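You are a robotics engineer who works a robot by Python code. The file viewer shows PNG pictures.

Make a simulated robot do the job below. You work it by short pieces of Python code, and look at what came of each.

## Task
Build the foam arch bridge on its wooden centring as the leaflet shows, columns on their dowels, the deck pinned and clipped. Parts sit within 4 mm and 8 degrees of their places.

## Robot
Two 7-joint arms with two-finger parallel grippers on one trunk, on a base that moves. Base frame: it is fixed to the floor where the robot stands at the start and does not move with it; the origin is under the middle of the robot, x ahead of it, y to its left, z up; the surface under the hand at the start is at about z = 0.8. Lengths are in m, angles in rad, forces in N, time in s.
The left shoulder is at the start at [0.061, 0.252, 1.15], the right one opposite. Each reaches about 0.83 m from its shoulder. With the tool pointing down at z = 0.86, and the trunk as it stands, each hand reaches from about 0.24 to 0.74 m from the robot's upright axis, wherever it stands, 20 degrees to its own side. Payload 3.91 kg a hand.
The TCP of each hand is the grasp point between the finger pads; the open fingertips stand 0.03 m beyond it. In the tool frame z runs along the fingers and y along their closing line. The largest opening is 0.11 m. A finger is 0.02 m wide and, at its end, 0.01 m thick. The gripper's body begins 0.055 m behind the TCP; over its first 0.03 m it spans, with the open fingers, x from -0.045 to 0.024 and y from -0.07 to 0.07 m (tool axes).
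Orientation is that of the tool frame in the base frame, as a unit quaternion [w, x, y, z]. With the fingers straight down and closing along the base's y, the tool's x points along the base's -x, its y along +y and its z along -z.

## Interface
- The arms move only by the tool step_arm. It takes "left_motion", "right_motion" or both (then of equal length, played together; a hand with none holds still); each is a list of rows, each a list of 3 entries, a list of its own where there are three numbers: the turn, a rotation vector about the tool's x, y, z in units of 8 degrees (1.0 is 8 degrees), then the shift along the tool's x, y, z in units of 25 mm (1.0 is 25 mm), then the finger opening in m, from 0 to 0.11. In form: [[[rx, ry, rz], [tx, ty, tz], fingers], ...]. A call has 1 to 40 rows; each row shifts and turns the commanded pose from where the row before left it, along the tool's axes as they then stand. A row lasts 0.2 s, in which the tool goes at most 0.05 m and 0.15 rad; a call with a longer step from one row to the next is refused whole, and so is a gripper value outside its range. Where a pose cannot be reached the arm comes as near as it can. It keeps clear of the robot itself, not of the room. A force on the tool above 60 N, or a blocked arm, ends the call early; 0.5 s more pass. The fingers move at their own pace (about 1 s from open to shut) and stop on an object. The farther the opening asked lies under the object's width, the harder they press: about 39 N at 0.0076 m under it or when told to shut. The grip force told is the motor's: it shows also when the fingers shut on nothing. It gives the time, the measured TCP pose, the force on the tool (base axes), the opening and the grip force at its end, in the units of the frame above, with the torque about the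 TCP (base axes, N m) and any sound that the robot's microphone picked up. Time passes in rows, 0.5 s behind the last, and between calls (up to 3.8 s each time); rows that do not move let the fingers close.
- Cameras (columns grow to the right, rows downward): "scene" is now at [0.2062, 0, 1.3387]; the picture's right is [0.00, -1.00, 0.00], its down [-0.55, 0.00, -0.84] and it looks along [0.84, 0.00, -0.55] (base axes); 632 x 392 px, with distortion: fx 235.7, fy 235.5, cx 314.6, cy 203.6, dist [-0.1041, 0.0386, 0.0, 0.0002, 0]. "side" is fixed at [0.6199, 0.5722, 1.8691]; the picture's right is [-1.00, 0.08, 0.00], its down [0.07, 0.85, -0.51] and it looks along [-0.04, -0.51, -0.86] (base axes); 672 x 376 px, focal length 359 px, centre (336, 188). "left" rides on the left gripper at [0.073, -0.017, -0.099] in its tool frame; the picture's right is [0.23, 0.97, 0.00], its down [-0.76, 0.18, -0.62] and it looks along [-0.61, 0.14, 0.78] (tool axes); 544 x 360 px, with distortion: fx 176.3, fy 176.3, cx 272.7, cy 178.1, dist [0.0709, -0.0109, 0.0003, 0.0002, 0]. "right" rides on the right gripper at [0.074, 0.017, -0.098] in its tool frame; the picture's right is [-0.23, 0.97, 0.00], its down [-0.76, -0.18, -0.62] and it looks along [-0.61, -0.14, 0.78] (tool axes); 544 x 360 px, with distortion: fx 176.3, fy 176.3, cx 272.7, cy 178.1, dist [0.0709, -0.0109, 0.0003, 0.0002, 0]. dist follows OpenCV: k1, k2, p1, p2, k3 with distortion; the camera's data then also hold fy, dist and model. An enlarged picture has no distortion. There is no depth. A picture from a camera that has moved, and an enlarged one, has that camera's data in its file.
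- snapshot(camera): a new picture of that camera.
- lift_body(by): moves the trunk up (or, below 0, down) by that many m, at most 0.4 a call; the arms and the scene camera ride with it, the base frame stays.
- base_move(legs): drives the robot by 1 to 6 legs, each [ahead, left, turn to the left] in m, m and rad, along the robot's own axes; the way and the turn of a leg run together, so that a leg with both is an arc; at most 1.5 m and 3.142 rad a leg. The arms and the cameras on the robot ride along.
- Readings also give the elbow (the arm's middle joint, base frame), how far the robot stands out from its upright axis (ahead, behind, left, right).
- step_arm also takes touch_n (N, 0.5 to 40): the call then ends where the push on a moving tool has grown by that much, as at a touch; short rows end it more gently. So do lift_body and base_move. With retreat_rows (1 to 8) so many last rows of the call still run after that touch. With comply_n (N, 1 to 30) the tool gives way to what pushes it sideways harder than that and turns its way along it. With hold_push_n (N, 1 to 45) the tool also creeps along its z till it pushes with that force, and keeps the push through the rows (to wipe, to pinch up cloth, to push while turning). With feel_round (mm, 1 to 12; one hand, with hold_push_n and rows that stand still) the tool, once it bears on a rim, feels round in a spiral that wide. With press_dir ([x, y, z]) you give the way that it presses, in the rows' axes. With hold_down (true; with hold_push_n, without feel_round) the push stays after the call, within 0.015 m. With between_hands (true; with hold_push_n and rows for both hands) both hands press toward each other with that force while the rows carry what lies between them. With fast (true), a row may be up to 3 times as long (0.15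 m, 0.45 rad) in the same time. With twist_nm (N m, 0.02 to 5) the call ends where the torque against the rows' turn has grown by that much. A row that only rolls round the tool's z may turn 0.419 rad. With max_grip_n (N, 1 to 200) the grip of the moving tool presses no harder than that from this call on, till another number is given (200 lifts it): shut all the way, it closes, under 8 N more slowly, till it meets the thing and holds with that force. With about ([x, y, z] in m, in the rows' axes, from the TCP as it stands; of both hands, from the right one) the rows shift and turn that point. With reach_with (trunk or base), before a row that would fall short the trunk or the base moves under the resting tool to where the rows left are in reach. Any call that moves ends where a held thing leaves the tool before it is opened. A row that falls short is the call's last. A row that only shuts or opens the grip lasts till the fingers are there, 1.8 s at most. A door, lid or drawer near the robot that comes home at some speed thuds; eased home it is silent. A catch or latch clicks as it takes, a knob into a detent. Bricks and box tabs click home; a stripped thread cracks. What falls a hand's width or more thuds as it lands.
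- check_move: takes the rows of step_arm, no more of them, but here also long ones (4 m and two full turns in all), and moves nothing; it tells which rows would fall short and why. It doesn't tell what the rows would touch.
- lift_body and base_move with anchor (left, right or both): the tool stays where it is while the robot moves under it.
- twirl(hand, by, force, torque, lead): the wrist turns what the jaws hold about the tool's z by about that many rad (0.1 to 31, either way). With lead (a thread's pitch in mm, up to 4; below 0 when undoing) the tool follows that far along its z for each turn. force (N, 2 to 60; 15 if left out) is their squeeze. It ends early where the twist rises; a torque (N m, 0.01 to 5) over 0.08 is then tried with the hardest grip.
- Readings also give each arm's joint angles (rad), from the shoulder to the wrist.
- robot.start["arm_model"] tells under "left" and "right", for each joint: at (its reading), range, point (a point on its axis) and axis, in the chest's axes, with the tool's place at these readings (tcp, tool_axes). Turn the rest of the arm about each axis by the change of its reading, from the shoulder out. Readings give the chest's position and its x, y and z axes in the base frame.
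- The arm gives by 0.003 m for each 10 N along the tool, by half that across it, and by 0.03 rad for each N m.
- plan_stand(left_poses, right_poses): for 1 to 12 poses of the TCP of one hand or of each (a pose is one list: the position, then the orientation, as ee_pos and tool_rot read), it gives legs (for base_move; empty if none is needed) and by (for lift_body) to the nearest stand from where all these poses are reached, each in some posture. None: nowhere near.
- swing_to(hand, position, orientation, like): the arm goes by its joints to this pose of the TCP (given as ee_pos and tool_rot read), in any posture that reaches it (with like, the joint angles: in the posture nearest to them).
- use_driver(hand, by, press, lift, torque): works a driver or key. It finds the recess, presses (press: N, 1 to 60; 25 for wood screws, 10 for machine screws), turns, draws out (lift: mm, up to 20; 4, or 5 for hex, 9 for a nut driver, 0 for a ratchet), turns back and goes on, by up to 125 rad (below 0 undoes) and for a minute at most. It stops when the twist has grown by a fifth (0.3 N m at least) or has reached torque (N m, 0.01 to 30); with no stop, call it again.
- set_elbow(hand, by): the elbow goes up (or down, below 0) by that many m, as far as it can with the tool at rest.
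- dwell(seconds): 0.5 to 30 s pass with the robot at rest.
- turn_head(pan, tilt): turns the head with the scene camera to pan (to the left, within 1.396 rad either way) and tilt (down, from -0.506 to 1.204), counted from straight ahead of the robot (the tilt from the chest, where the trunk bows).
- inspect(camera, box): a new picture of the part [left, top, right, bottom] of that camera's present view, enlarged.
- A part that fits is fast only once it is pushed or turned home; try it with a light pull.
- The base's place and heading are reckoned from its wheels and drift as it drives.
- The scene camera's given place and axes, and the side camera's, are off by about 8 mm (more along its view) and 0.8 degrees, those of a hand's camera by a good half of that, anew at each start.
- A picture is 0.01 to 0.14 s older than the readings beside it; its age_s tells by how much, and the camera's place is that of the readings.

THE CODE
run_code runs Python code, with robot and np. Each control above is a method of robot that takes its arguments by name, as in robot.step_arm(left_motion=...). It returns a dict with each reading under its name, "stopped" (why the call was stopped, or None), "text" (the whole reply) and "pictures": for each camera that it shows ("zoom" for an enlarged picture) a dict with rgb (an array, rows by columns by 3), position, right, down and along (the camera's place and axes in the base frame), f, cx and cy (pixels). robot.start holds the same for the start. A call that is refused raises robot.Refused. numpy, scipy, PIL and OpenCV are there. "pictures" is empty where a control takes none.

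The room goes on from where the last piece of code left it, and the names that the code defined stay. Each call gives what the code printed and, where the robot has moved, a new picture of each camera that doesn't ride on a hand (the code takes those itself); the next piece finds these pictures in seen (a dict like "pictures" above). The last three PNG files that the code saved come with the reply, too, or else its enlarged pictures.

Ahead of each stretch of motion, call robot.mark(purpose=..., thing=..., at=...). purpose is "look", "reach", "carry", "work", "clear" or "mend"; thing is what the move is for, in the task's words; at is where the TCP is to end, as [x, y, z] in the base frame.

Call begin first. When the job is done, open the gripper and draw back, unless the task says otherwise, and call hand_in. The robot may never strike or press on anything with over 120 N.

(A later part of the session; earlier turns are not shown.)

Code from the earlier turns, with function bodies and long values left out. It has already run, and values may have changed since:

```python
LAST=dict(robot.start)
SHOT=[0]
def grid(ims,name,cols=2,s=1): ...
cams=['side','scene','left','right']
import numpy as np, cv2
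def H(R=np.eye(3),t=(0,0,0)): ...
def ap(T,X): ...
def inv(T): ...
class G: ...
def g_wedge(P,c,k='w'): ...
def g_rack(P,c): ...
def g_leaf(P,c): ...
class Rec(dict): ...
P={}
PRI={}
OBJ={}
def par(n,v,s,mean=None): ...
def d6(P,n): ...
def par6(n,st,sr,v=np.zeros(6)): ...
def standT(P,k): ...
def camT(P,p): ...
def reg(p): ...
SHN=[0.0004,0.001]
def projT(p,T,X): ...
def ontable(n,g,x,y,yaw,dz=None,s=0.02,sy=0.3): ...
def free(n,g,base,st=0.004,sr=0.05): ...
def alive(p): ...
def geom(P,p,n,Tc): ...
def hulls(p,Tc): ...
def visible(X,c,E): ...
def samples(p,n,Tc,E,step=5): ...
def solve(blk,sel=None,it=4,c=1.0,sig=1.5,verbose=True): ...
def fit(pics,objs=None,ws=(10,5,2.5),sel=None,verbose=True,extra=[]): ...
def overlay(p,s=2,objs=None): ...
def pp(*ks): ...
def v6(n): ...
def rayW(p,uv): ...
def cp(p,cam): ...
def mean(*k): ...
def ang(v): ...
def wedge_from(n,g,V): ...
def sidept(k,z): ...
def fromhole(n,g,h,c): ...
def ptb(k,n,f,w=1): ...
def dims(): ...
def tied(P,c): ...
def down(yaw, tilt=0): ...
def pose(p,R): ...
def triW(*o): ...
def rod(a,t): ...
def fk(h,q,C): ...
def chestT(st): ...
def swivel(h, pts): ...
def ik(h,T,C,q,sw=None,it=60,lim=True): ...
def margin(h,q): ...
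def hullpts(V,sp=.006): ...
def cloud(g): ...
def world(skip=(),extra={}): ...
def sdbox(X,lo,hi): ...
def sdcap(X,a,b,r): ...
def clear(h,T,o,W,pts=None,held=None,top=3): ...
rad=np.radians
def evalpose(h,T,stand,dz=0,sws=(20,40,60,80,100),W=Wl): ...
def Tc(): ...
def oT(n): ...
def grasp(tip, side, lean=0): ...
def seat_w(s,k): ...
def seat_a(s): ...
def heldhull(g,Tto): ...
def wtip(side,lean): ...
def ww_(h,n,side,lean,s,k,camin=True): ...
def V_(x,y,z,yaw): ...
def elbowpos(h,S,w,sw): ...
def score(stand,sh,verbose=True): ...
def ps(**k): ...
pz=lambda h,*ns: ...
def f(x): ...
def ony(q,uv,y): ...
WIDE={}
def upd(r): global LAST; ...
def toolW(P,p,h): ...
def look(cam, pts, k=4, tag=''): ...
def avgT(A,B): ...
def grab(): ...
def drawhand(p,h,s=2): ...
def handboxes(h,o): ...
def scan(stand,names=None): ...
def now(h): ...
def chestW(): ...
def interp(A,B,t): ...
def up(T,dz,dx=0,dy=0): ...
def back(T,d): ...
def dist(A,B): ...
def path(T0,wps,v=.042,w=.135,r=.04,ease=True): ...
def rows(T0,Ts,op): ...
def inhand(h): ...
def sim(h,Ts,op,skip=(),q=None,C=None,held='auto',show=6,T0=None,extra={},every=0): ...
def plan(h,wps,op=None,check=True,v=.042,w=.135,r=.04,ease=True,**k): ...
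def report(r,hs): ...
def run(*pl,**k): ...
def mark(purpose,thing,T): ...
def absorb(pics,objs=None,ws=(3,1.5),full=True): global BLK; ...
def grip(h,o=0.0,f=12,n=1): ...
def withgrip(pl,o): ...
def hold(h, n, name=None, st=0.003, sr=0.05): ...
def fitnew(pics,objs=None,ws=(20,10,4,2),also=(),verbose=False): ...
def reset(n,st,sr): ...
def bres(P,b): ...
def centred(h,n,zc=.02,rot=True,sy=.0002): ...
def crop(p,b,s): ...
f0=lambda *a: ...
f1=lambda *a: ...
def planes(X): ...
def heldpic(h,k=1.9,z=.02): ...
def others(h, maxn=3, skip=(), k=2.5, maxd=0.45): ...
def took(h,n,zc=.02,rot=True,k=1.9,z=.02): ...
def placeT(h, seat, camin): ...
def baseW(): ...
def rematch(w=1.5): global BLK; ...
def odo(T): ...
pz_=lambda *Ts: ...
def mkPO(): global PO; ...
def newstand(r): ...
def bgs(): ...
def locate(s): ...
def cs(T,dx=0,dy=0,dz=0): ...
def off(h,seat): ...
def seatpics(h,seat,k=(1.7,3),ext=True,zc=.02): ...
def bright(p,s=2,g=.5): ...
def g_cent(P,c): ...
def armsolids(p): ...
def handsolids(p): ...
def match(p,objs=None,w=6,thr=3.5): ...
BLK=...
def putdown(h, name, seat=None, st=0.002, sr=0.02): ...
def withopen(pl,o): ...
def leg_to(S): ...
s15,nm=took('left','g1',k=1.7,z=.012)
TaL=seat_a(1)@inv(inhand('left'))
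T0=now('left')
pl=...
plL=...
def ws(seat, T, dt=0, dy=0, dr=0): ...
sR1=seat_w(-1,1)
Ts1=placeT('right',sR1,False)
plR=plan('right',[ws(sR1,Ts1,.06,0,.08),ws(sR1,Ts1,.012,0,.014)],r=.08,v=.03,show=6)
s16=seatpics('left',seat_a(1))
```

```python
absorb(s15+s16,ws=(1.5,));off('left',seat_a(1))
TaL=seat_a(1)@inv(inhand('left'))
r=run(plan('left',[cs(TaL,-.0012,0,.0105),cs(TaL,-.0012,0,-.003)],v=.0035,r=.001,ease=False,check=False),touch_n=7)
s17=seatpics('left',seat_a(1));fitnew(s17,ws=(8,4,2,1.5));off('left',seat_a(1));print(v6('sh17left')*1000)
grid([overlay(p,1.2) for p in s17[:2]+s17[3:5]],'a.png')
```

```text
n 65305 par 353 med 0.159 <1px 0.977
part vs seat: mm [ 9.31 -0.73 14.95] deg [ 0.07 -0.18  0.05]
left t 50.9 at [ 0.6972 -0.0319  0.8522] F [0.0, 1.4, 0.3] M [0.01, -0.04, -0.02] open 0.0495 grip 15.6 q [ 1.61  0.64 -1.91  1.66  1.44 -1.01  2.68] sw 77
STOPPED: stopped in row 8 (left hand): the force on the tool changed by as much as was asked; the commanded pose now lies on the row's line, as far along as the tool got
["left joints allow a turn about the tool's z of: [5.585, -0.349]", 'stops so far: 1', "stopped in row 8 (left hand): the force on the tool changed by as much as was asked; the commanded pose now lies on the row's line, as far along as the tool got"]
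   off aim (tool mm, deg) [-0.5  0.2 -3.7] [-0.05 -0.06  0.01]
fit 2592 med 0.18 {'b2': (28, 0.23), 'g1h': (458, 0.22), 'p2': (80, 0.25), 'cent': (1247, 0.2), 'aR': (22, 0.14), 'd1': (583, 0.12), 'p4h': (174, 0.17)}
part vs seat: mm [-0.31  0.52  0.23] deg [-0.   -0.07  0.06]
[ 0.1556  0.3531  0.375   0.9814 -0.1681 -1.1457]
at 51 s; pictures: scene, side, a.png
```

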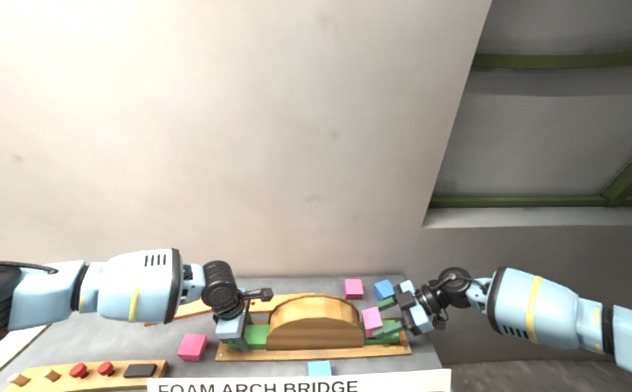

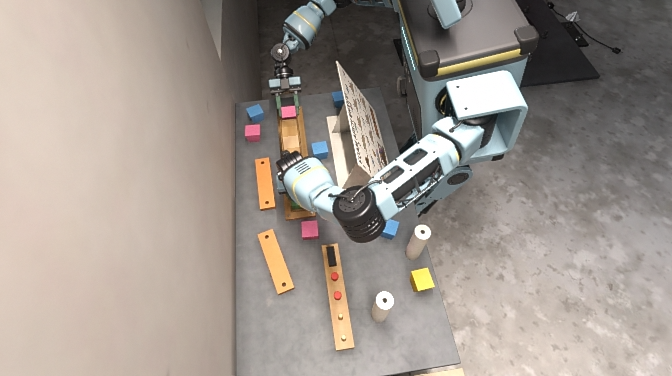

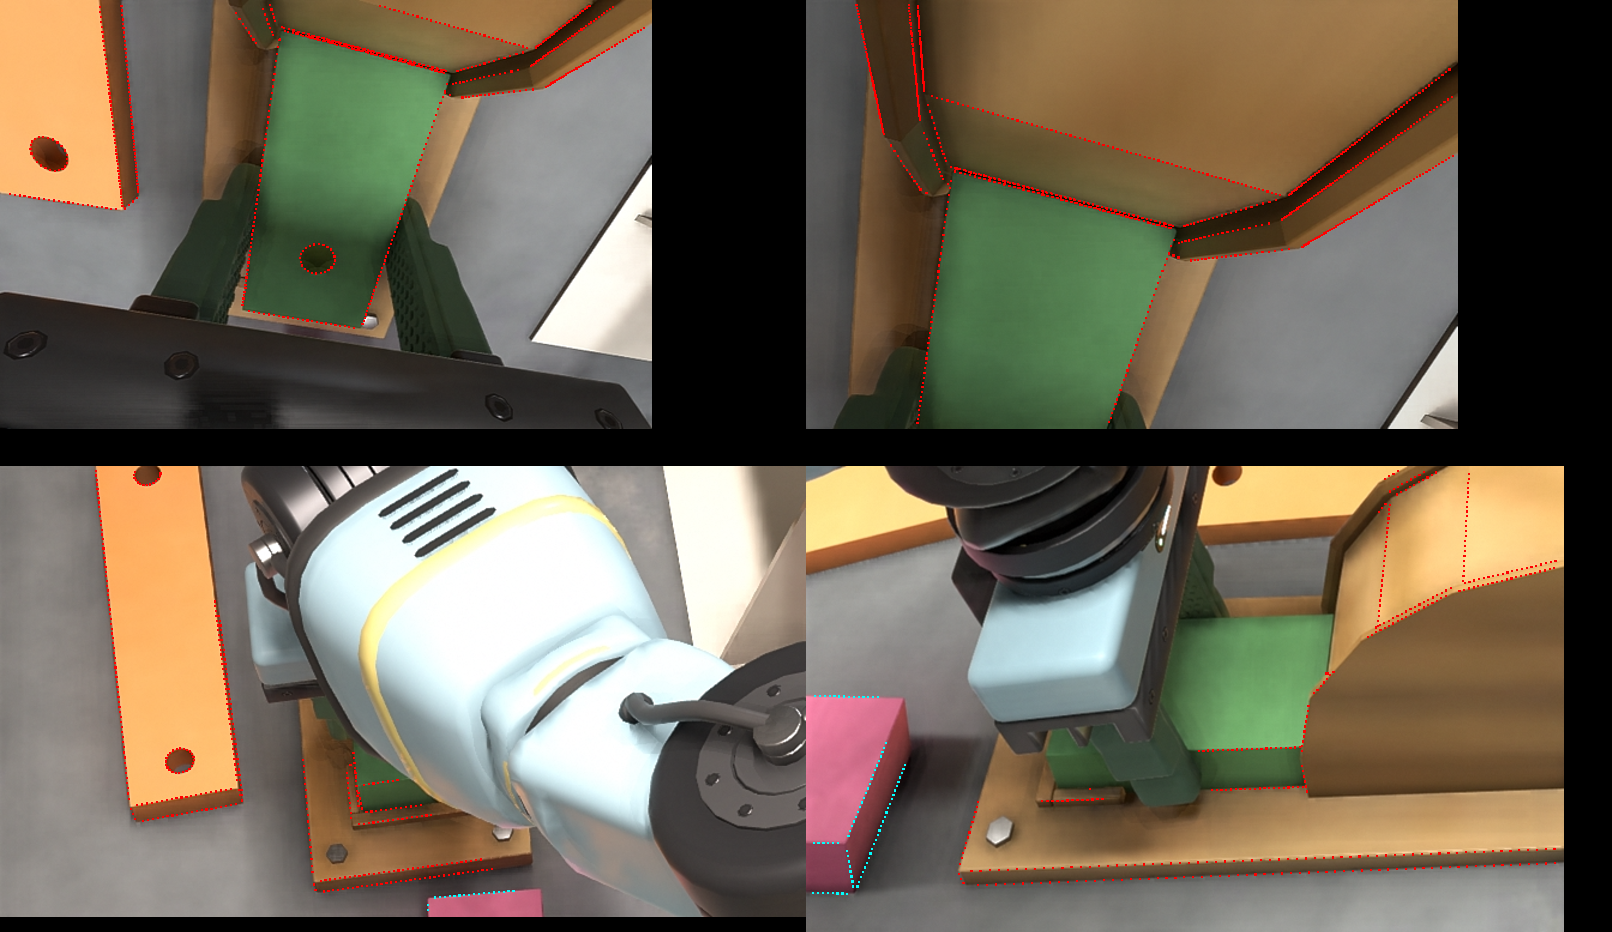

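```python
putdown('left','aL',seat_a(1));OBJ['aL']['t0']=SHOT[0]+1
def yawof(T): return np.degrees(np.arctan2(T[1,0],T[0,0]))
def turn(A,B,pos,way=0):
    # a pose half-way in heading between A and B, going the long or short way round
    a,b=yawof(A),yawof(B);d=(b-a+180)%360-180
    if way and np.sign(d)!=way: d+=360*way
    la=np.degrees(np.arcsin(A[2,0]))*-1;lb=np.degrees(np.arcsin(B[2,0]))*-1
    return H(down(rad(a+d/2),rad((la+lb)/4)),pos)
def tryw(h,n,side,lean,s,k,camin,T0,q0,w1=0,w2=0,z=.97,mid1=None,mid2=None):
    Gp=grasp(wtip(side,lean),side,lean);Tp=oT(n)@Gp;seat=seat_w(s,k);sd=-1 if camin else 1;Tq=seat@grasp(wtip(sd,lean),sd,lean)
    print('==',n,side,lean,'camin',camin,'pick yaw %.0f'%yawof(Tp),'place tilt %.0f'%np.degrees(np.arccos(-Tq[2,2])))
    a=back(T0,.06);b=up(Tp,.07);m=turn(T0,Tp,mid1 or [*(a[:2,3]+b[:2,3])/2,z],w1)
    Ts,_=path(T0,[a,m,b,Tp]);q=sim(h,Ts,.066,skip=(n,),q=q0,held=None,T0=T0,show=4)
    c=ws(seat,Tq,.03,0,.04);m=turn(Tp,Tq,mid2 or [*(c[:2,3]+b[:2,3])/2,max(z,c[2,3])],w2)
    Ts,_=path(Tp,[b,m,c,Tq]);q=sim(h,Ts,.05,skip=(n,),q=q,held=heldhull(g_wedge,inv(Gp)),T0=Tp,show=7)
    return Tq,q
T0=now('left');q0=np.array(LAST['left_joint angles'])
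tryw('left','p2',-1,25,1,1,True,T0,q0,z=.93)
tryw('left','p2',-1,-25,1,1,False,T0,q0,w2=-1,z=.93)
tryw('left','p2',1,-25,1,1,False,T0,q0,w1=-1,z=.93)
tryw('left','p3',1,-25,1,1,False,T0,q0,w1=-1,z=.93);
```

```text
== p2 -1 25 camin True pick yaw -90 place tilt 55
left 9 rows; ik err 0.0000, limit margin 0.18 (J7 row 8), max dq 0.10, swivel [77, 77, 76, 74, 72, 70, 68, 67, 67] 67 q [ 1.71  0.64 -2.14  1.74  1.2  -1.38  2.82]
    tip/aL 7@0, tip/table 11@8, tip/cent 14@0, cam/cent 31@0
left 14 rows; ik err 0.0000, limit margin 0.18 (J7 row 0), max dq 0.17, swivel [67, 72, 75, 78, 80, 83, 86] 87 q [ 1.26  0.85 -1.55  1.57  2.26 -0.68  1.72]
    held/cent 0@13, held/aL 1@13, tip/cent 5@13, held/table 10@0, tip/aL 11@13, tip/table 21@0, held/rack 30@0
== p2 -1 -25 camin False pick yaw -90 place tilt 55
left 8 rows; ik err 0.0000, limit margin 0.32 (J7 row 0), max dq 0.22, swivel [77, 78, 78, 78, 77, 75, 73, 73] 73 q [ 1.5   1.06 -1.85  1.66  1.82 -0.83  1.97]
    tip/aL 7@0, tip/table 11@7, tip/cent 14@0, cam/cent 31@0
left 28 rows; ik err 0.0000, limit margin 0.51 (J4 row 16), max dq 0.31, swivel [74, 78, 78, 78, 77, 76, 82] 87 q [ 1.26  0.85 -1.55  1.57  2.26 -0.68 -1.42]
    held/cent 0@27, held/aL 1@27, tip/cent 5@27, held/table 10@0, tip/aL 11@27, tip/table 21@0, held/rack 30@0
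== p2 1 -25 camin False pick yaw 90 place tilt 55
left 27 rows; ik err 0.0000, limit margin 0.32 (J7 row 0), max dq 0.16, swivel [77, 77, 77, 76, 74, 71, 67] 65 q [ 1.72  0.63 -2.16  1.74  1.22 -1.37 -0.31]
    tip/aL 7@0, tip/table 11@26, tip/cent 14@0, cam/cent 32@0
left 14 rows; ik err 0.0000, limit margin 0.41 (J3 row 0), max dq 0.17, swivel [66, 71, 74, 77, 79, 82, 86] 86 q [ 1.27  0.85 -1.57  1.57  2.27 -0.67 -1.43]
    held/cent 0@13, held/aL 1@13, tip/cent 5@13, held/table 10@0, tip/aL 11@13, tip/table 21@0, held/rack 30@0
== p3 1 -25 camin False pick yaw -163 place tilt 55
left 14 rows; ik err 0.0000, limit margin 0.32 (J7 row 0), max dq 0.16, swivel [77, 78, 77, 77, 76, 75, 71] 70 q [ 1.6   1.04 -2.03  1.94  1.66 -1.18  1.11]
    tip/aL 7@0, cam/leaf 10@10, tip/table 11@13, tip/cent 14@0
left 20 rows; ik err 0.0000, limit margin 0.35 (J4 row 8), max dq 0.31, swivel [72, 76, 77, 78, 77, 78, 86] 86 q [ 1.28  0.85 -1.58  1.57  2.28 -0.67 -1.43]
    held/cent 0@19, held/aL 1@19, tip/cent 5@19, held/table 10@0, cam/p2 10@19, tip/aL 11@19, tip/table 21@0
at 51 s; pictures: none, as the robot has not moved
```

```python
def wtip(side,lean): return (-side*.008*np.sin(rad(lean)),0,.013+.008*abs(np.sin(rad(lean))))
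Gp=grasp(wtip(-1,25),-1,25);Tp=oT('p2')@Gp
pl=plan('left',[back(T0,.055),up(Tp,.06,0,-.012),Tp],op=[.068,.068,.068],r=.03,v=.03,skip=('p2',),held=None)
mark('reach','pink arch wedge',Tp)
r=run(withgrip(withopen(pl,.068),0.0),max_grip_n=15)
s18,nm=took('left','p2');BLK.append(centred('left',nm))
```

```text
left 9 rows; ik err 0.0000, limit margin 0.18 (J7 row 6), max dq 0.10, swivel [77, 77, 76, 74, 71, 69, 67, 66, 66] 66 q [ 1.72  0.63 -2.15  1.74  1.21 -1.38  2.82]
    tip/aL 8@0, tip/table 12@8, tip/cent 13@0, cam/cent 29@0, tip/d1 35@0, tip/rack 40@8
    every row is in reach
left t 54.9 at [0.6635 0.0844 0.8451] F [-0.3, -0.1, 0.2] M [0.03, 0.0, -0.02] open 0.0491 grip 15.1 q [ 1.67  0.66 -2.09  1.76  1.17 -1.42  2.82] sw 70
["left joints allow a turn about the tool's z of: [5.934, -0.175]", 'stops so far: 1']
   off aim (tool mm, deg) [1.7 2.  0.7] [0.1  0.15 0.04]
fit 742 med 0.39 {'key': (47, 0.61), 'b3': (82, 0.48), 'clip': (13, 0.66), 'rack': (16, 1.03), 'aL': (5, 2.11), 'p3': (204, 0.66), 'cent': (76, 0.63), 'd2': (239, 0.25), 'c1': (60, 0.26)}
fit 1038 med 0.32 {'p2h': (176, 0.14), 'key': (47, 0.52), 'b3': (92, 0.47), 'clip': (13, 0.63), 'rack': (18, 0.79), 'aL': (57, 0.58), 'p3': (214, 0.4), 'cent': (105, 0.93), 'd2': (257, 0.23), 'c1': (59, 0.15)}
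moved by grip [-3.2  1.6  0.3  0.2 -2.  -9.1] centre in tool [ 3.  -0.1 23.8] shot [-1.1  0.  -0.5  0.5  0.1  4.7]
at 55 s; pictures: scene, side, a.png
```

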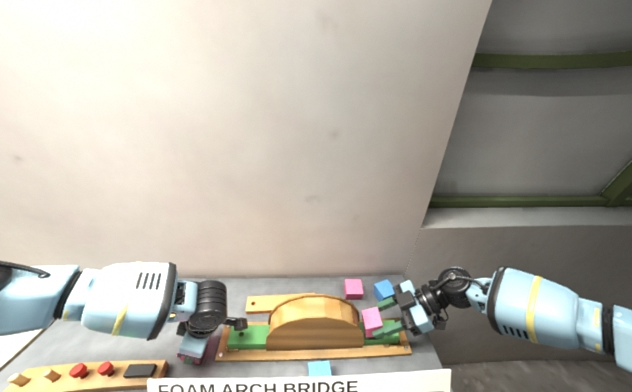

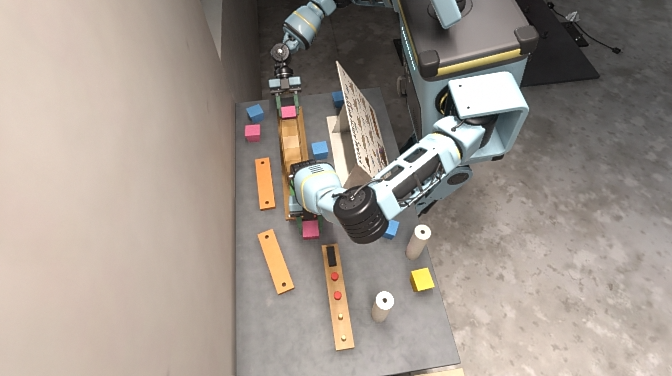

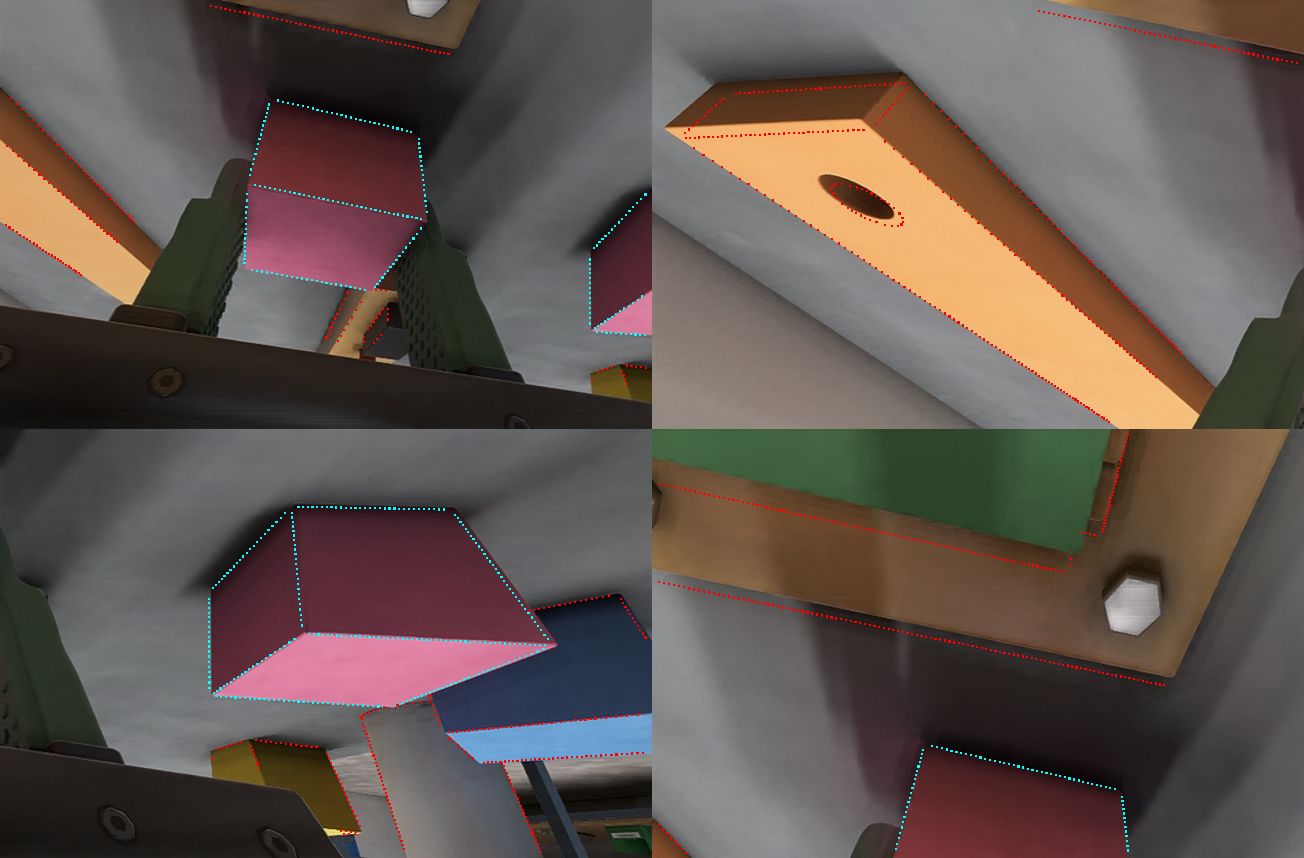

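```python
_fitnew=fitnew
def fitnew(pics,objs=None,ws=(20,10,4,2),also=(),verbose=False,wide=True):
    sh=pics[0]['shot'];wd=[WIDE[sh][h] for h in('left','right') if any(p['cam']==h for p in pics)]
    if wide and wd:
        sel=lambda k:k.startswith(('sh%dleft'%sh,'sh%dright'%sh)) or k.split('.')[0] in also
        bl=None
        for w in(8,5,3,1.5):
            bl=[dict(b,w=4) for p in wd for b in match(p,objs,w)];solve(bl,sel,it=4,c=max(w/4,.4),verbose=False)
    return _fitnew(pics,objs,ws,also,verbose)
def zero(n):
    for i in range(6): P[n+'.%d'%i]=0
I_=inhand('left');zero('sh18left');fitnew(s18,ws=(10,5,2,1.5));print(v6('sh18left')*1000);print(inhand('left'),oT('p2h')[:3,3],P['zt'],P['p2.x'],P['p2.y'])
grid([overlay(p,1.2) for p in s18],'a.png')
```

```text
fit 1253 med 0.30 {'p2h': (176, 0.14), 'key': (47, 0.55), 'b3': (93, 0.29), 'clip': (13, 0.61), 'rack': (17, 0.2), 'aL': (71, 0.28), 'p3': (252, 0.39), 'cent': (184, 0.47), 'd2': (339, 0.19), 'c1': (61, 0.14)}
[-2.8104  0.5304  0.4377 -0.6051  0.7147  0.6003]
[[-0.9085 -0.0014 -0.4179  0.0114]
 [-0.0016  1.      0.0002 -0.0001]
 [ 0.4179  0.0009 -0.9085  0.042 ]
 [ 0.      0.      0.      1.    ]] [0.6631 0.0945 0.803 ] 0.8029234403814391 0.6654447444221309 0.0949718594926497
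at 55 s; pictures: a.png
```

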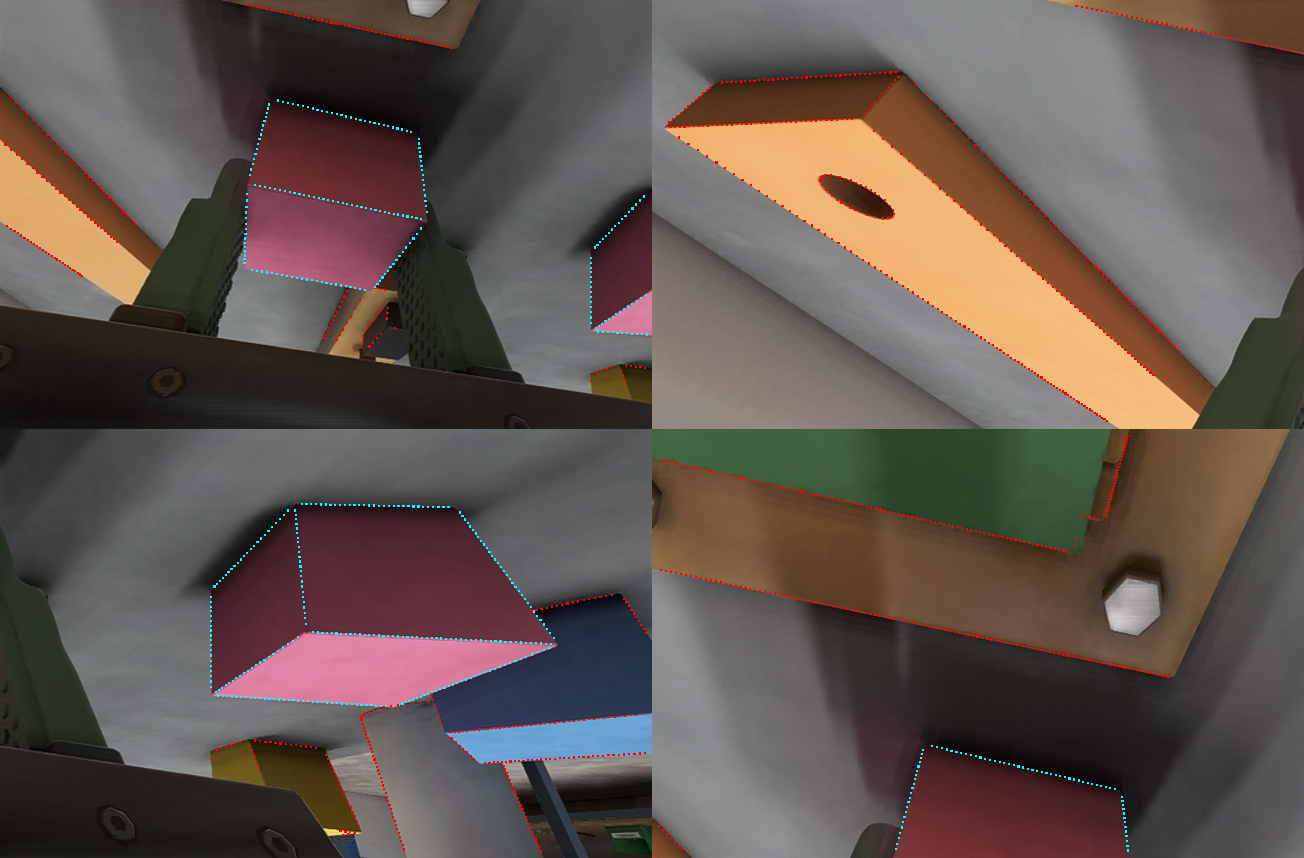

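```python
SHN[:]=[.001,.0014]
for k in list(PRI):
    if k.startswith('sh') and 'scene' not in k: PRI[k]=(0,SHN[0] if k[-1] in '012' else SHN[1])
absorb(s18,ws=(1.5,))
sL1=seat_w(1,1);Tq=placeT('left',sL1,True);T0=now('left')
pl=plan('left',[up(T0,.06,0,.0),ws(sL1,Tq,.035,0,.045),ws(sL1,Tq,.010,0,.013)],r=.04,v=.03)
mark('carry','pink arch wedge',Tq);r=run(pl)
def wpics(h,seat):
    X=ap(seat,[0,0,.02]);return [heldpic(h,1.6),heldpic(h,2.6)]+others(h,2,k=2.2)+look('side',[X],6)+look('scene',[X],6)
s19=wpics('left',sL1)+wpics('right',sR1);fitnew(s19,ws=(10,5,2,1.5));off('left',sL1);off('right',sR1);print(v6('sh19left')*1000,v6('sh19right')*1000)
grid([overlay(p,1.1) for p in s19[:6]],'a.png');grid([overlay(p,1.1) for p in s19[6:]],'b.png')
```

```text
n 66560 par 371 med 0.16 <1px 0.977
left 14 rows; ik err 0.0000, limit margin 0.19 (J7 row 0), max dq 0.16, swivel [70, 74, 77, 79, 81, 84, 87] 87 q [ 1.25  0.89 -1.52  1.59  2.26 -0.71  1.72]
    held/table 7@0, held/cent 7@13, held/aL 13@13, tip/cent 18@13, tip/table 19@0, tip/aL 22@13
    every row is in reach
left t 58.2 at [ 0.6995 -0.0412  0.8917] F [-0.7, -0.4, 0.2] M [0.0, 0.01, 0.0] open 0.0491 grip 15.2 q [ 1.25  0.89 -1.52  1.59  2.26 -0.71  1.72] sw 88
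["left joints allow a turn about the tool's z of: [4.887, -1.571]", 'stops so far: 1']
   off aim (tool mm, deg) [ 0.1 -1.9 -1.3] [ 0.1   0.16 -0.03]
fit 6920 med 0.21 {'p2h': (565, 0.39), 'leaf': (11, 0.74), 'b1': (152, 0.32), 'b2': (468, 0.2), 'key': (9, 0.65), 'aL': (160, 0.45), 'b4': (70, 0.24), 'p3': (19, 0.23), 'cent': (2856, 0.19), 'aR': (506, 0.3), 'p1': (449, 0.36), 'd1': (1126, 0.12), 'p4h': (529, 0.29)}
part vs seat: mm [-11.68  -2.55  10.74] deg [-0.09  0.27 -0.01]
part vs seat: mm [-13.31  -0.64  12.86] deg [ 0.13 -0.13  0.03]
[ 2.1946 -0.573   2.6955 -0.364   1.8957  0.0623] [-1.647   0.2137  0.7727 -0.1231  0.4399  0.4247]
at 58 s; pictures: scene, side, a.png, b.png
```

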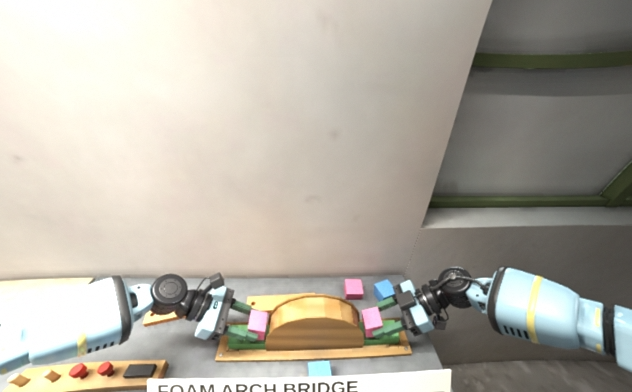

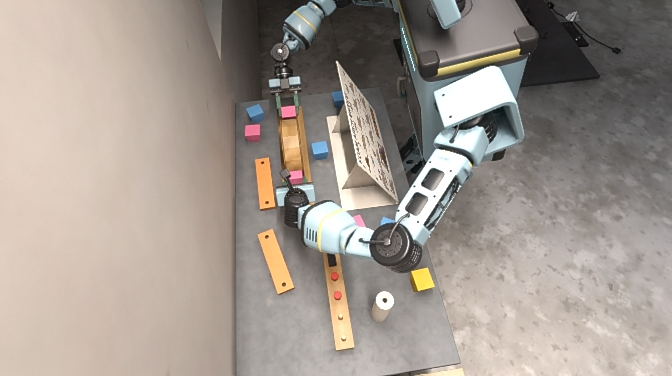

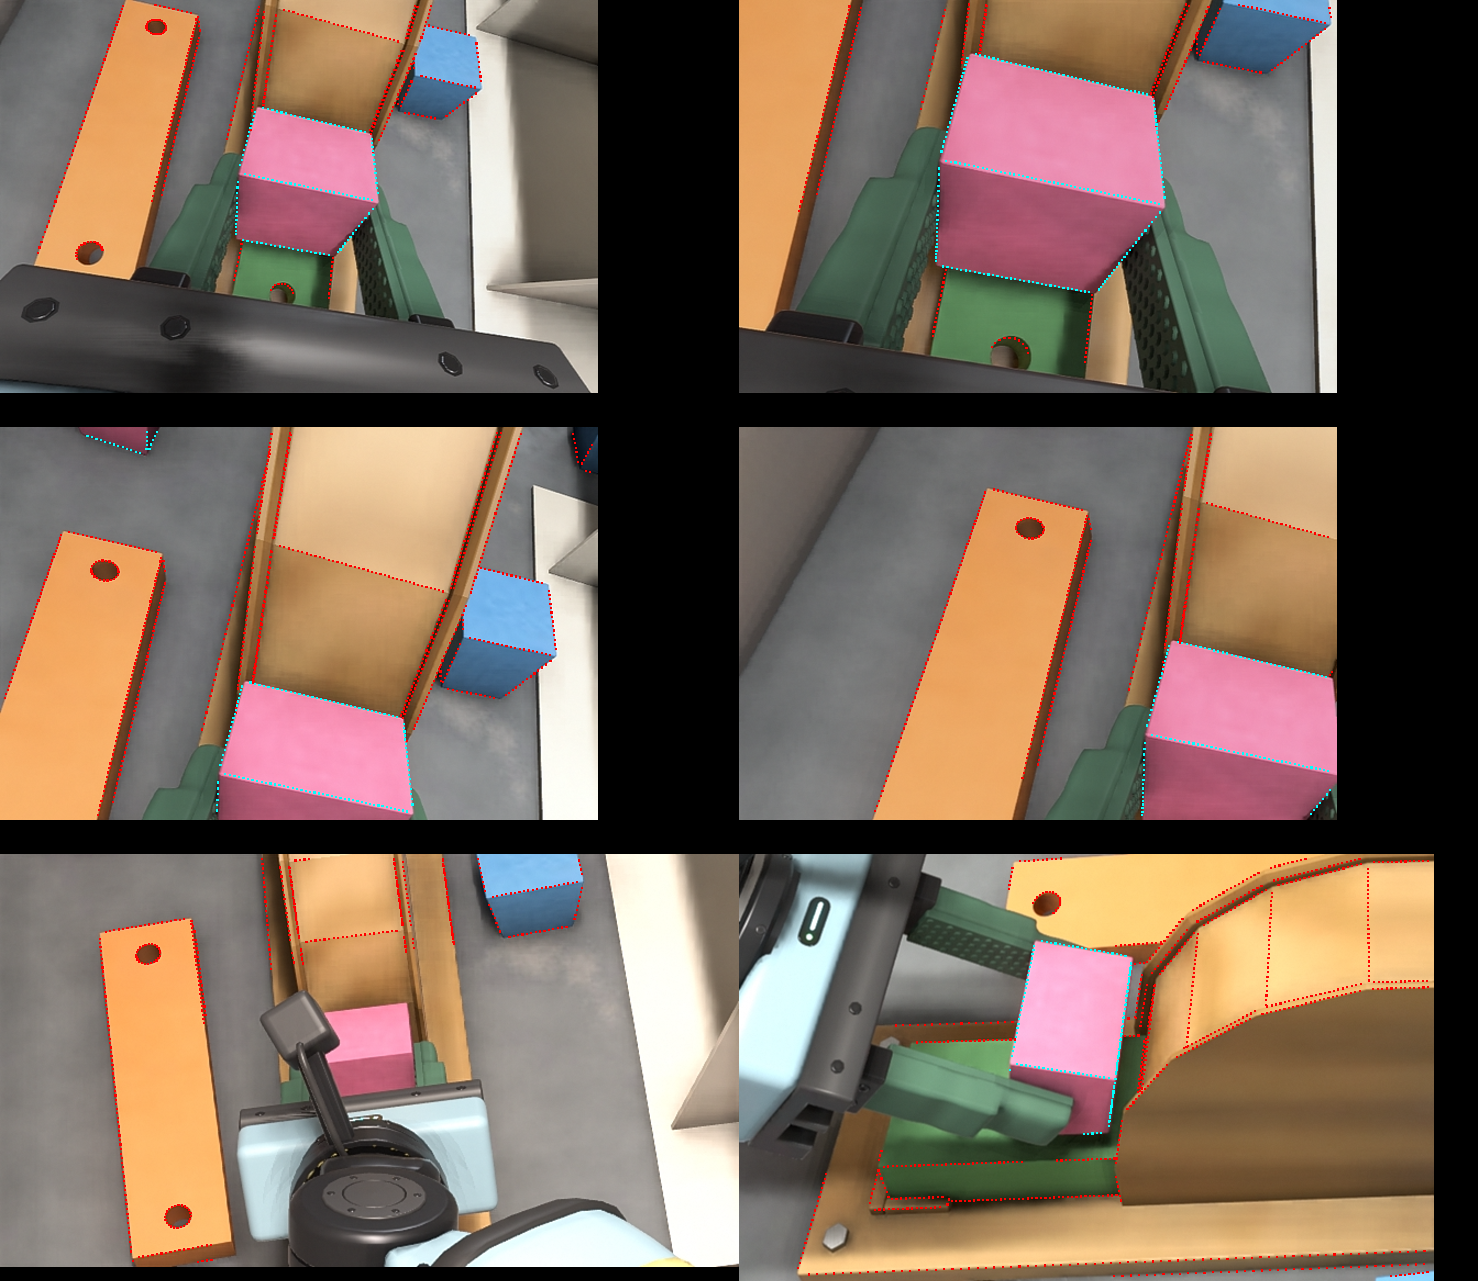

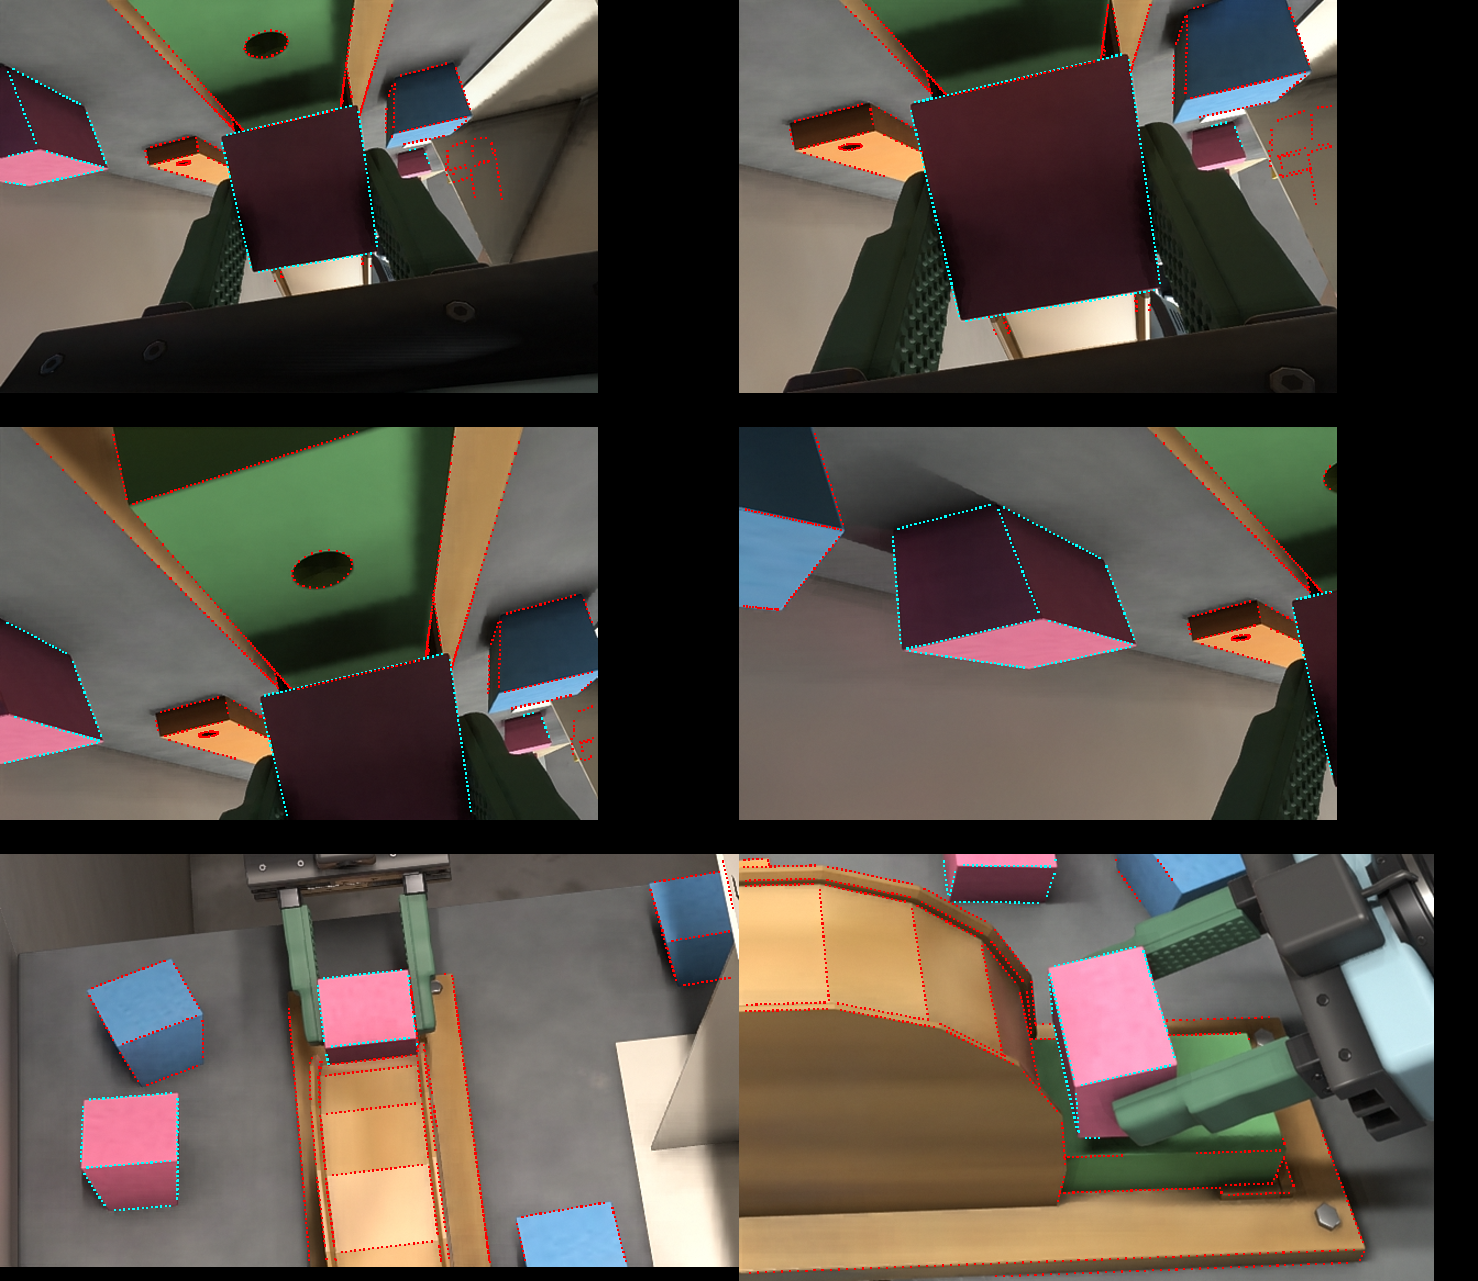

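```python
absorb(s19,ws=(2,1.5));off('left',sL1);off('right',sR1)
for c in cams:print(c,v6(c))
def shots():
    for s_ in range(SHOT[0]+1):
        o=[(h,np.round(v6('sh%d%s'%(s_,h))*1000,1)) for h in('left','right') if 'sh%d%s.0'%(s_,h) in P and np.any(v6('sh%d%s'%(s_,h))!=0)]
        if o: print(s_,o)
shots()
def seatplan(h,seat,camin,dt=-.0008,dr=-.0008):
    T=placeT(h,seat,camin);return plan(h,[ws(seat,T,.005,0,.0065),ws(seat,T,.0015,0,.0003),ws(seat,T,dt,0,dr)],v=.003,r=.001,ease=False,check=False)
sL1=seat_w(1,1);sR1=seat_w(-1,1)
mark('carry','pink arch wedges',placeT('left',sL1,True))
r=run(seatplan('left',sL1,True),seatplan('right',sR1,False),touch_n=15)
s20=wpics('left',sL1)+wpics('right',sR1);fitnew(s20,ws=(10,5,2,1.5),also=('p2h','p4h'));off('left',sL1);off('right',sR1)
grid([overlay(p,1.1) for p in s20[1:2]+s20[4:6]+s20[7:8]+s20[10:]],'a.png')
```

```text
n 73491 par 389 med 0.163 <1px 0.975
n 73488 par 389 med 0.163 <1px 0.976
part vs seat: mm [-11.46  -2.53  10.6 ] deg [-0.14  0.11 -0.16]
part vs seat: mm [-13.21  -0.6   12.59] deg [ 0.14 -0.19  0.05]
side [-0.0017 -0.0027  0.0002 -0.0002  0.0003  0.0107]
scene [-0.0028 -0.0047  0.0089  0.0096 -0.0006 -0.0205]
left [ 0.0026  0.0008 -0.0003  0.0093 -0.0023 -0.0003]
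right [-0.0072  0.0082  0.0051 -0.0071 -0.0069 -0.0109]
0 [('left', array([-0.1, -0.3,  0.2,  0.8,  0.4,  1.1])), ('right', array([-0.7,  0.9, -1.6,  0.6,  3.1, -0.8]))]
1 [('left', array([-0.4, -0.1,  0.2,  0.6,  1.9, -0.8])), ('right', array([ 0.5, -0.1,  0.2, -1. , -1. ,  0.5]))]
2 [('left', array([ 0.7,  0.1, -0.2, -0.7, -0.2,  0.5]))]
3 [('left', array([ 0.2, -0. , -0. , -0.4,  0.6,  0.6]))]
4 [('left', array([ 0.1,  0.1, -0.4,  1.4, -0.2, -1.5])), ('right', array([ 0.7, -0.6,  0.5,  1.7,  0.5, -0.1]))]
5 [('right', array([-0.7, -1.3,  1.7,  0.8, -0.2,  0.2]))]
7 [('left', array([-0.7,  0.2, -0.2, -0.1, -0.4,  0.1])), ('right', array([ 0. , -0.7,  0.2, -0.5, -0.1, -0.1]))]
8 [('left', array([ 0.2,  0.1, -0.3, -0.2, -0.1,  0.3])), ('right', array([ 0.5, -0. ,  0.4, -0.1, -1.8, -0. ]))]
9 [('left', array([-0.2,  0.3,  0.5, -1.2, -1. ,  0.4]))]
10 [('left', array([ 0.4,  0.1, -0.3, -1.3, -0.8, -0.8]))]
11 [('left', array([-0.1,  0.7, -0.2, -1.2, -0.4, -1.1]))]
12 [('left', array([ 1.5, -0. , -0.3,  3. ,  1.9,  0.1]))]
14 [('left', array([ 0.4, -1.3, -0.7,  0.7, -0.1,  0.1])), ('right', array([-0.6,  0.5,  0.5, -0.4, -0.7, -0.7]))]
15 [('left', array([ 0.2,  0.2,  0.5, -0.7, -0.6, -0.1]))]
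16 [('left', array([-0.2, -0.6,  0.7,  0.7, -1. , -0.9])), ('right', array([-0.2,  0.3, -0.5,  0.1, -0.5, -0.1]))]
17 [('left', array([ 0.2,  0.4,  0.4,  1. , -0.2, -1.1])), ('right', array([-1. ,  0.3,  0.1, -0.2, -0.4,  0.5]))]
18 [('left', array([-2.4,  0.5,  0.4, -0.3, -0.5,  0.6]))]
19 [('left', array([ 1.9, -0.4,  2.4, -0. ,  1.4, -0. ])), ('right', array([-1.6,  0.3,  1.1, -0.2,  0.8,  0.6]))]
left t 59.8 at [ 0.6985 -0.0498  0.8787] F [0.8, 2.8, 1.3] M [0.08, 0.02, 0.01] open 0.0491 grip 15.1 q [ 1.23  0.86 -1.52  1.57  2.25 -0.69  1.72] sw 88
right t 59.8 at [ 0.7144 -0.3596  0.8793] F [-0.2, -2.0, 3.6] M [-0.01, 0.05, 0.05] open 0.0498 grip 14.9 q [ 1.4   0.79 -1.73  1.42 -0.65  0.78  1.5 ] sw 80
["left joints allow a turn about the tool's z of: [4.887, -1.571]", "right joints allow a turn about the tool's z of: [2.094, -4.712]", 'stops so far: 1']
   off aim (tool mm, deg) [-1.5 -0.3 -3.8] [ 0.14 -0.13  0.01]
   off aim (tool mm, deg) [ 2.  0. -3.] [ 0.18  0.12 -0.  ]
fit 6555 med 0.18 {'p2h': (535, 0.24), 'leaf': (11, 0.76), 'b1': (130, 0.2), 'b2': (444, 0.19), 'aL': (104, 0.12), 'b4': (69, 0.24), 'cent': (2786, 0.2), 'aR': (448, 0.22), 'p1': (425, 0.35), 'd1': (1132, 0.11), 'p4h': (471, 0.18)}
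part vs seat: mm [-0.19 -0.52  0.43] deg [-0.12  0.86 -0.14]
part vs seat: mm [ 0.2  -0.25  0.46] deg [ 0.13 -0.    0.04]
at 60 s; pictures: scene, side, a.png
```

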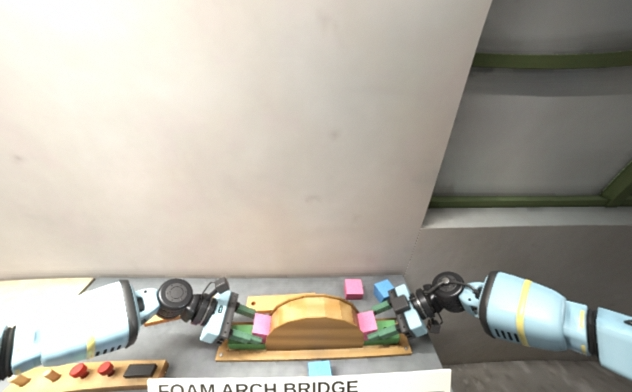

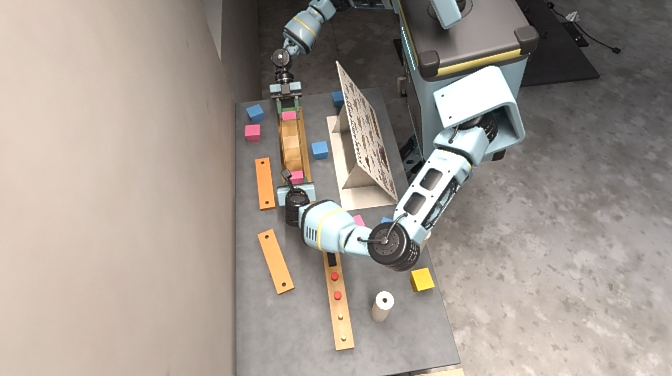

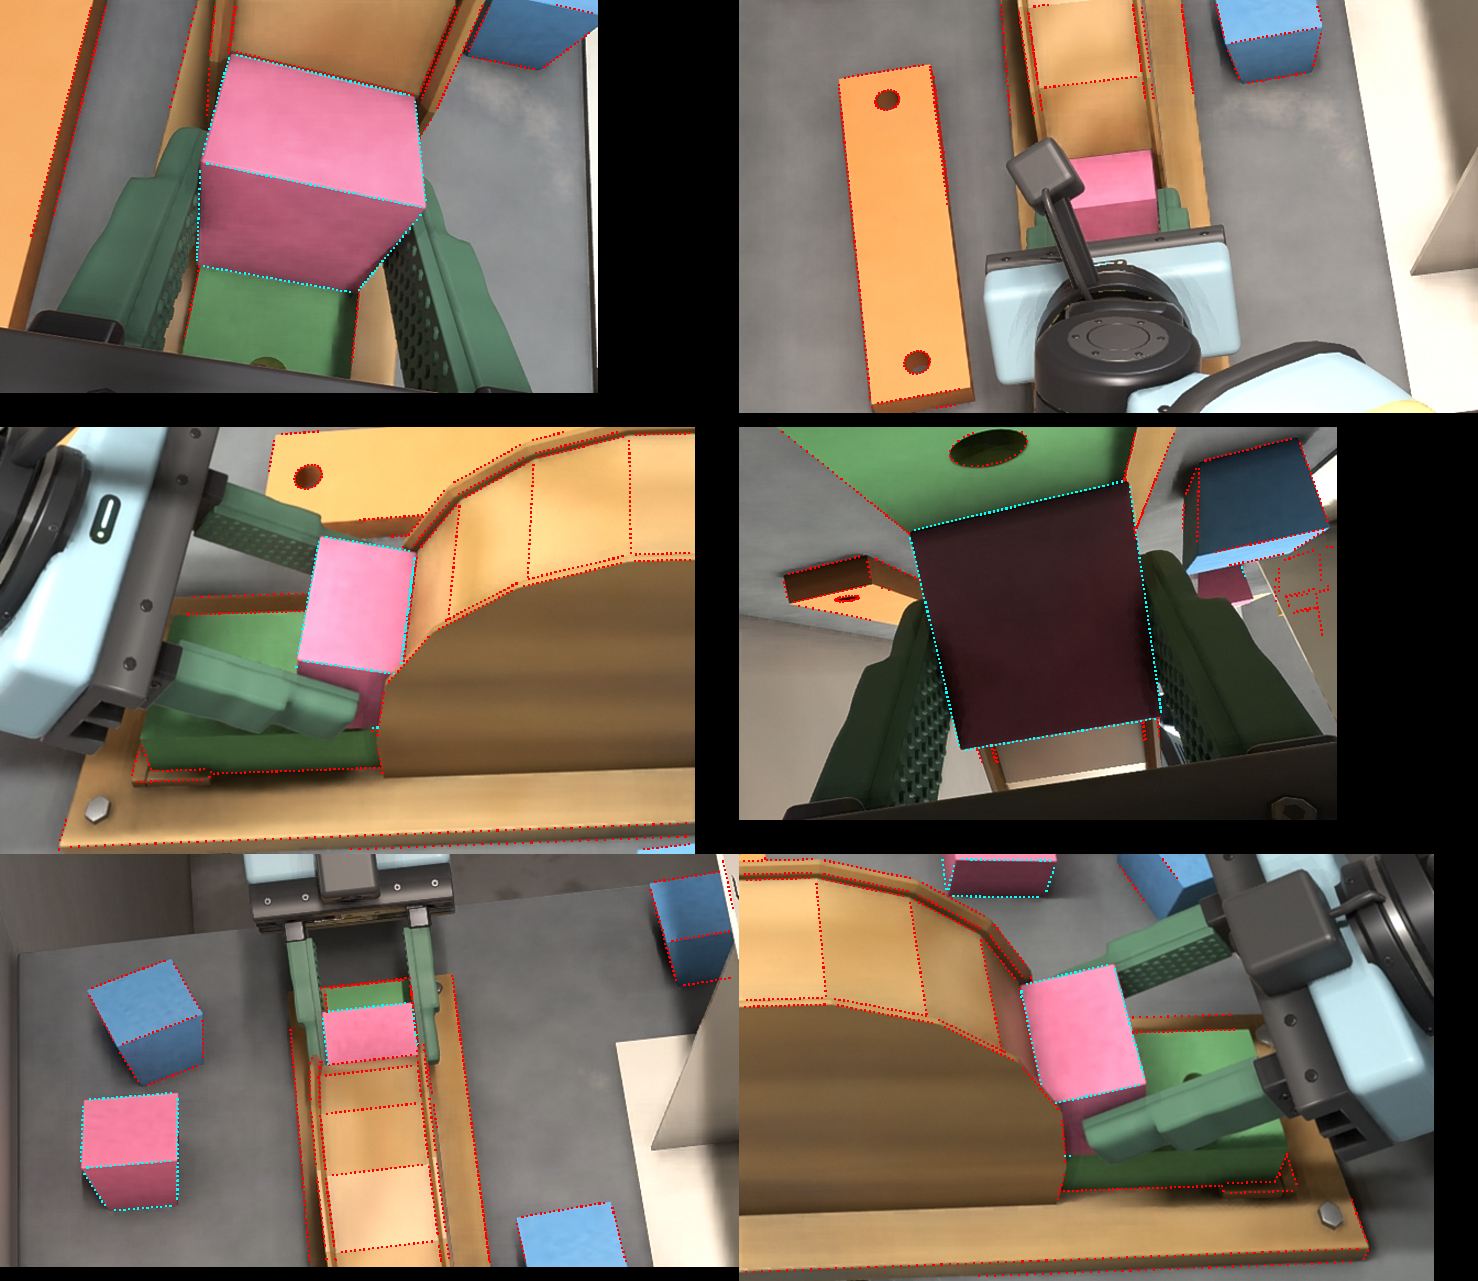

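```python
putdown('left','L1',sL1);putdown('right','R1',sR1)
def P3(x,y,z,T): return H(T[:3,:3],[x,y,z])
GL=grasp(wtip(1,-4),1,-4);TpL=oT('b2')@GL;T0=now('left');print(TpL[:3,3],yawof(TpL))
wA=[back(T0,.045),H(down(rad(235),rad(-20)),[.675,-.05,.985]),P3(.645,-.19,.975,TpL),up(TpL,.055,.004),TpL]
wB=[back(T0,.045),H(down(rad(220),rad(-15)),[.65,.0,.93]),P3(.612,-.07,.90,TpL),up(TpL,.05),TpL]
for w_ in(wA,wB):
    pl=plan('left',w_,op=.068,r=.035,v=.034,skip=('b2',),held=None,show=9)
    q=np.array(LAST['left_joint angles']);q,_=ik('left',T0,chestW(),q,rad(68));sim('left',pl['Ts'],.068,skip=('b2',),held=None,q=q,show=9)
GR=grasp(wtip(1,20),1,20);TpR=oT('b4')@GR;A=now('right')
plR=plan('right',[back(A,.05),H(down(rad(-35),rad(15)),[.63,-.50,.95]),up(TpR,.06,.018,-.008),TpR],op=.068,r=.035,v=.034,skip=('b4',),held=None)
```

```text
[ 0.6133 -0.2188  0.8462] -173.3576049806623
left 19 rows; ik err 0.0000, limit margin 0.53 (J2 row 18), max dq 0.09, swivel [87, 86, 85, 84, 82, 82, 82] 82 q [ 1.58  0.13 -1.93  1.58  1.41 -1.19  1.62]
    tip/cent -6@11, tip/L1 6@1, back/cent 6@16, tip/table 13@18, fin/cent 15@13, cam/leaf 15@15, flange/cent 15@18, tip/aL 16@0, fore/leaf 23@18
    every row is in reach
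left 19 rows; ik err 0.0000, limit margin 0.07 (J5 row 0), max dq 0.14, swivel [67, 60, 52, 48, 46, 43, 42] 42 q [ 1.97 -0.15 -2.44  1.58  1.93 -0.68  1.56]
    tip/cent -6@11, tip/L1 6@1, back/cent 6@16, tip/table 13@18, fin/cent 15@13, cam/leaf 15@15, flange/cent 15@18, tip/aL 16@0, body/cent 25@15
left 20 rows; ik err 0.0000, limit margin 0.55 (J2 row 19), max dq 0.10, swivel [87, 85, 84, 83, 82, 85, 87] 87 q [ 1.53  0.15 -1.86  1.58  1.36 -1.25  1.61]
    tip/L1 5@1, back/cent 9@18, tip/table 13@19, tip/cent 15@0, flange/cent 15@19, tip/aL 16@0, cam/leaf 18@15, fore/leaf 20@19, fin/cent 23@12
    every row is in reach
left 20 rows; ik err 0.0000, limit margin 0.05 (J3 row 12), max dq 0.10, swivel [67, 61, 55, 48, 43, 44, 46] 46 q [ 1.93 -0.11 -2.39  1.58  1.86 -0.74  1.59]
    tip/L1 5@1, back/cent 9@18, tip/table 13@19, tip/cent 15@0, flange/cent 15@19, tip/aL 16@0, cam/leaf 18@15, fin/cent 23@12, body/cent 24@13
right 18 rows; ik err 0.0000, limit margin 0.45 (J4 row 15), max dq 0.09, swivel [79, 77, 76, 75, 74, 72] 70 q [ 1.66  0.9  -2.11  2.04 -1.65  1.21  1.01]
    tip/R1 5@1, tip/table 12@17, tip/cent 13@0, tip/aR 17@0, tip/leaf 23@17, wrist/leaf 31@16
    every row is in reach
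at 60 s; pictures: scene, side
```

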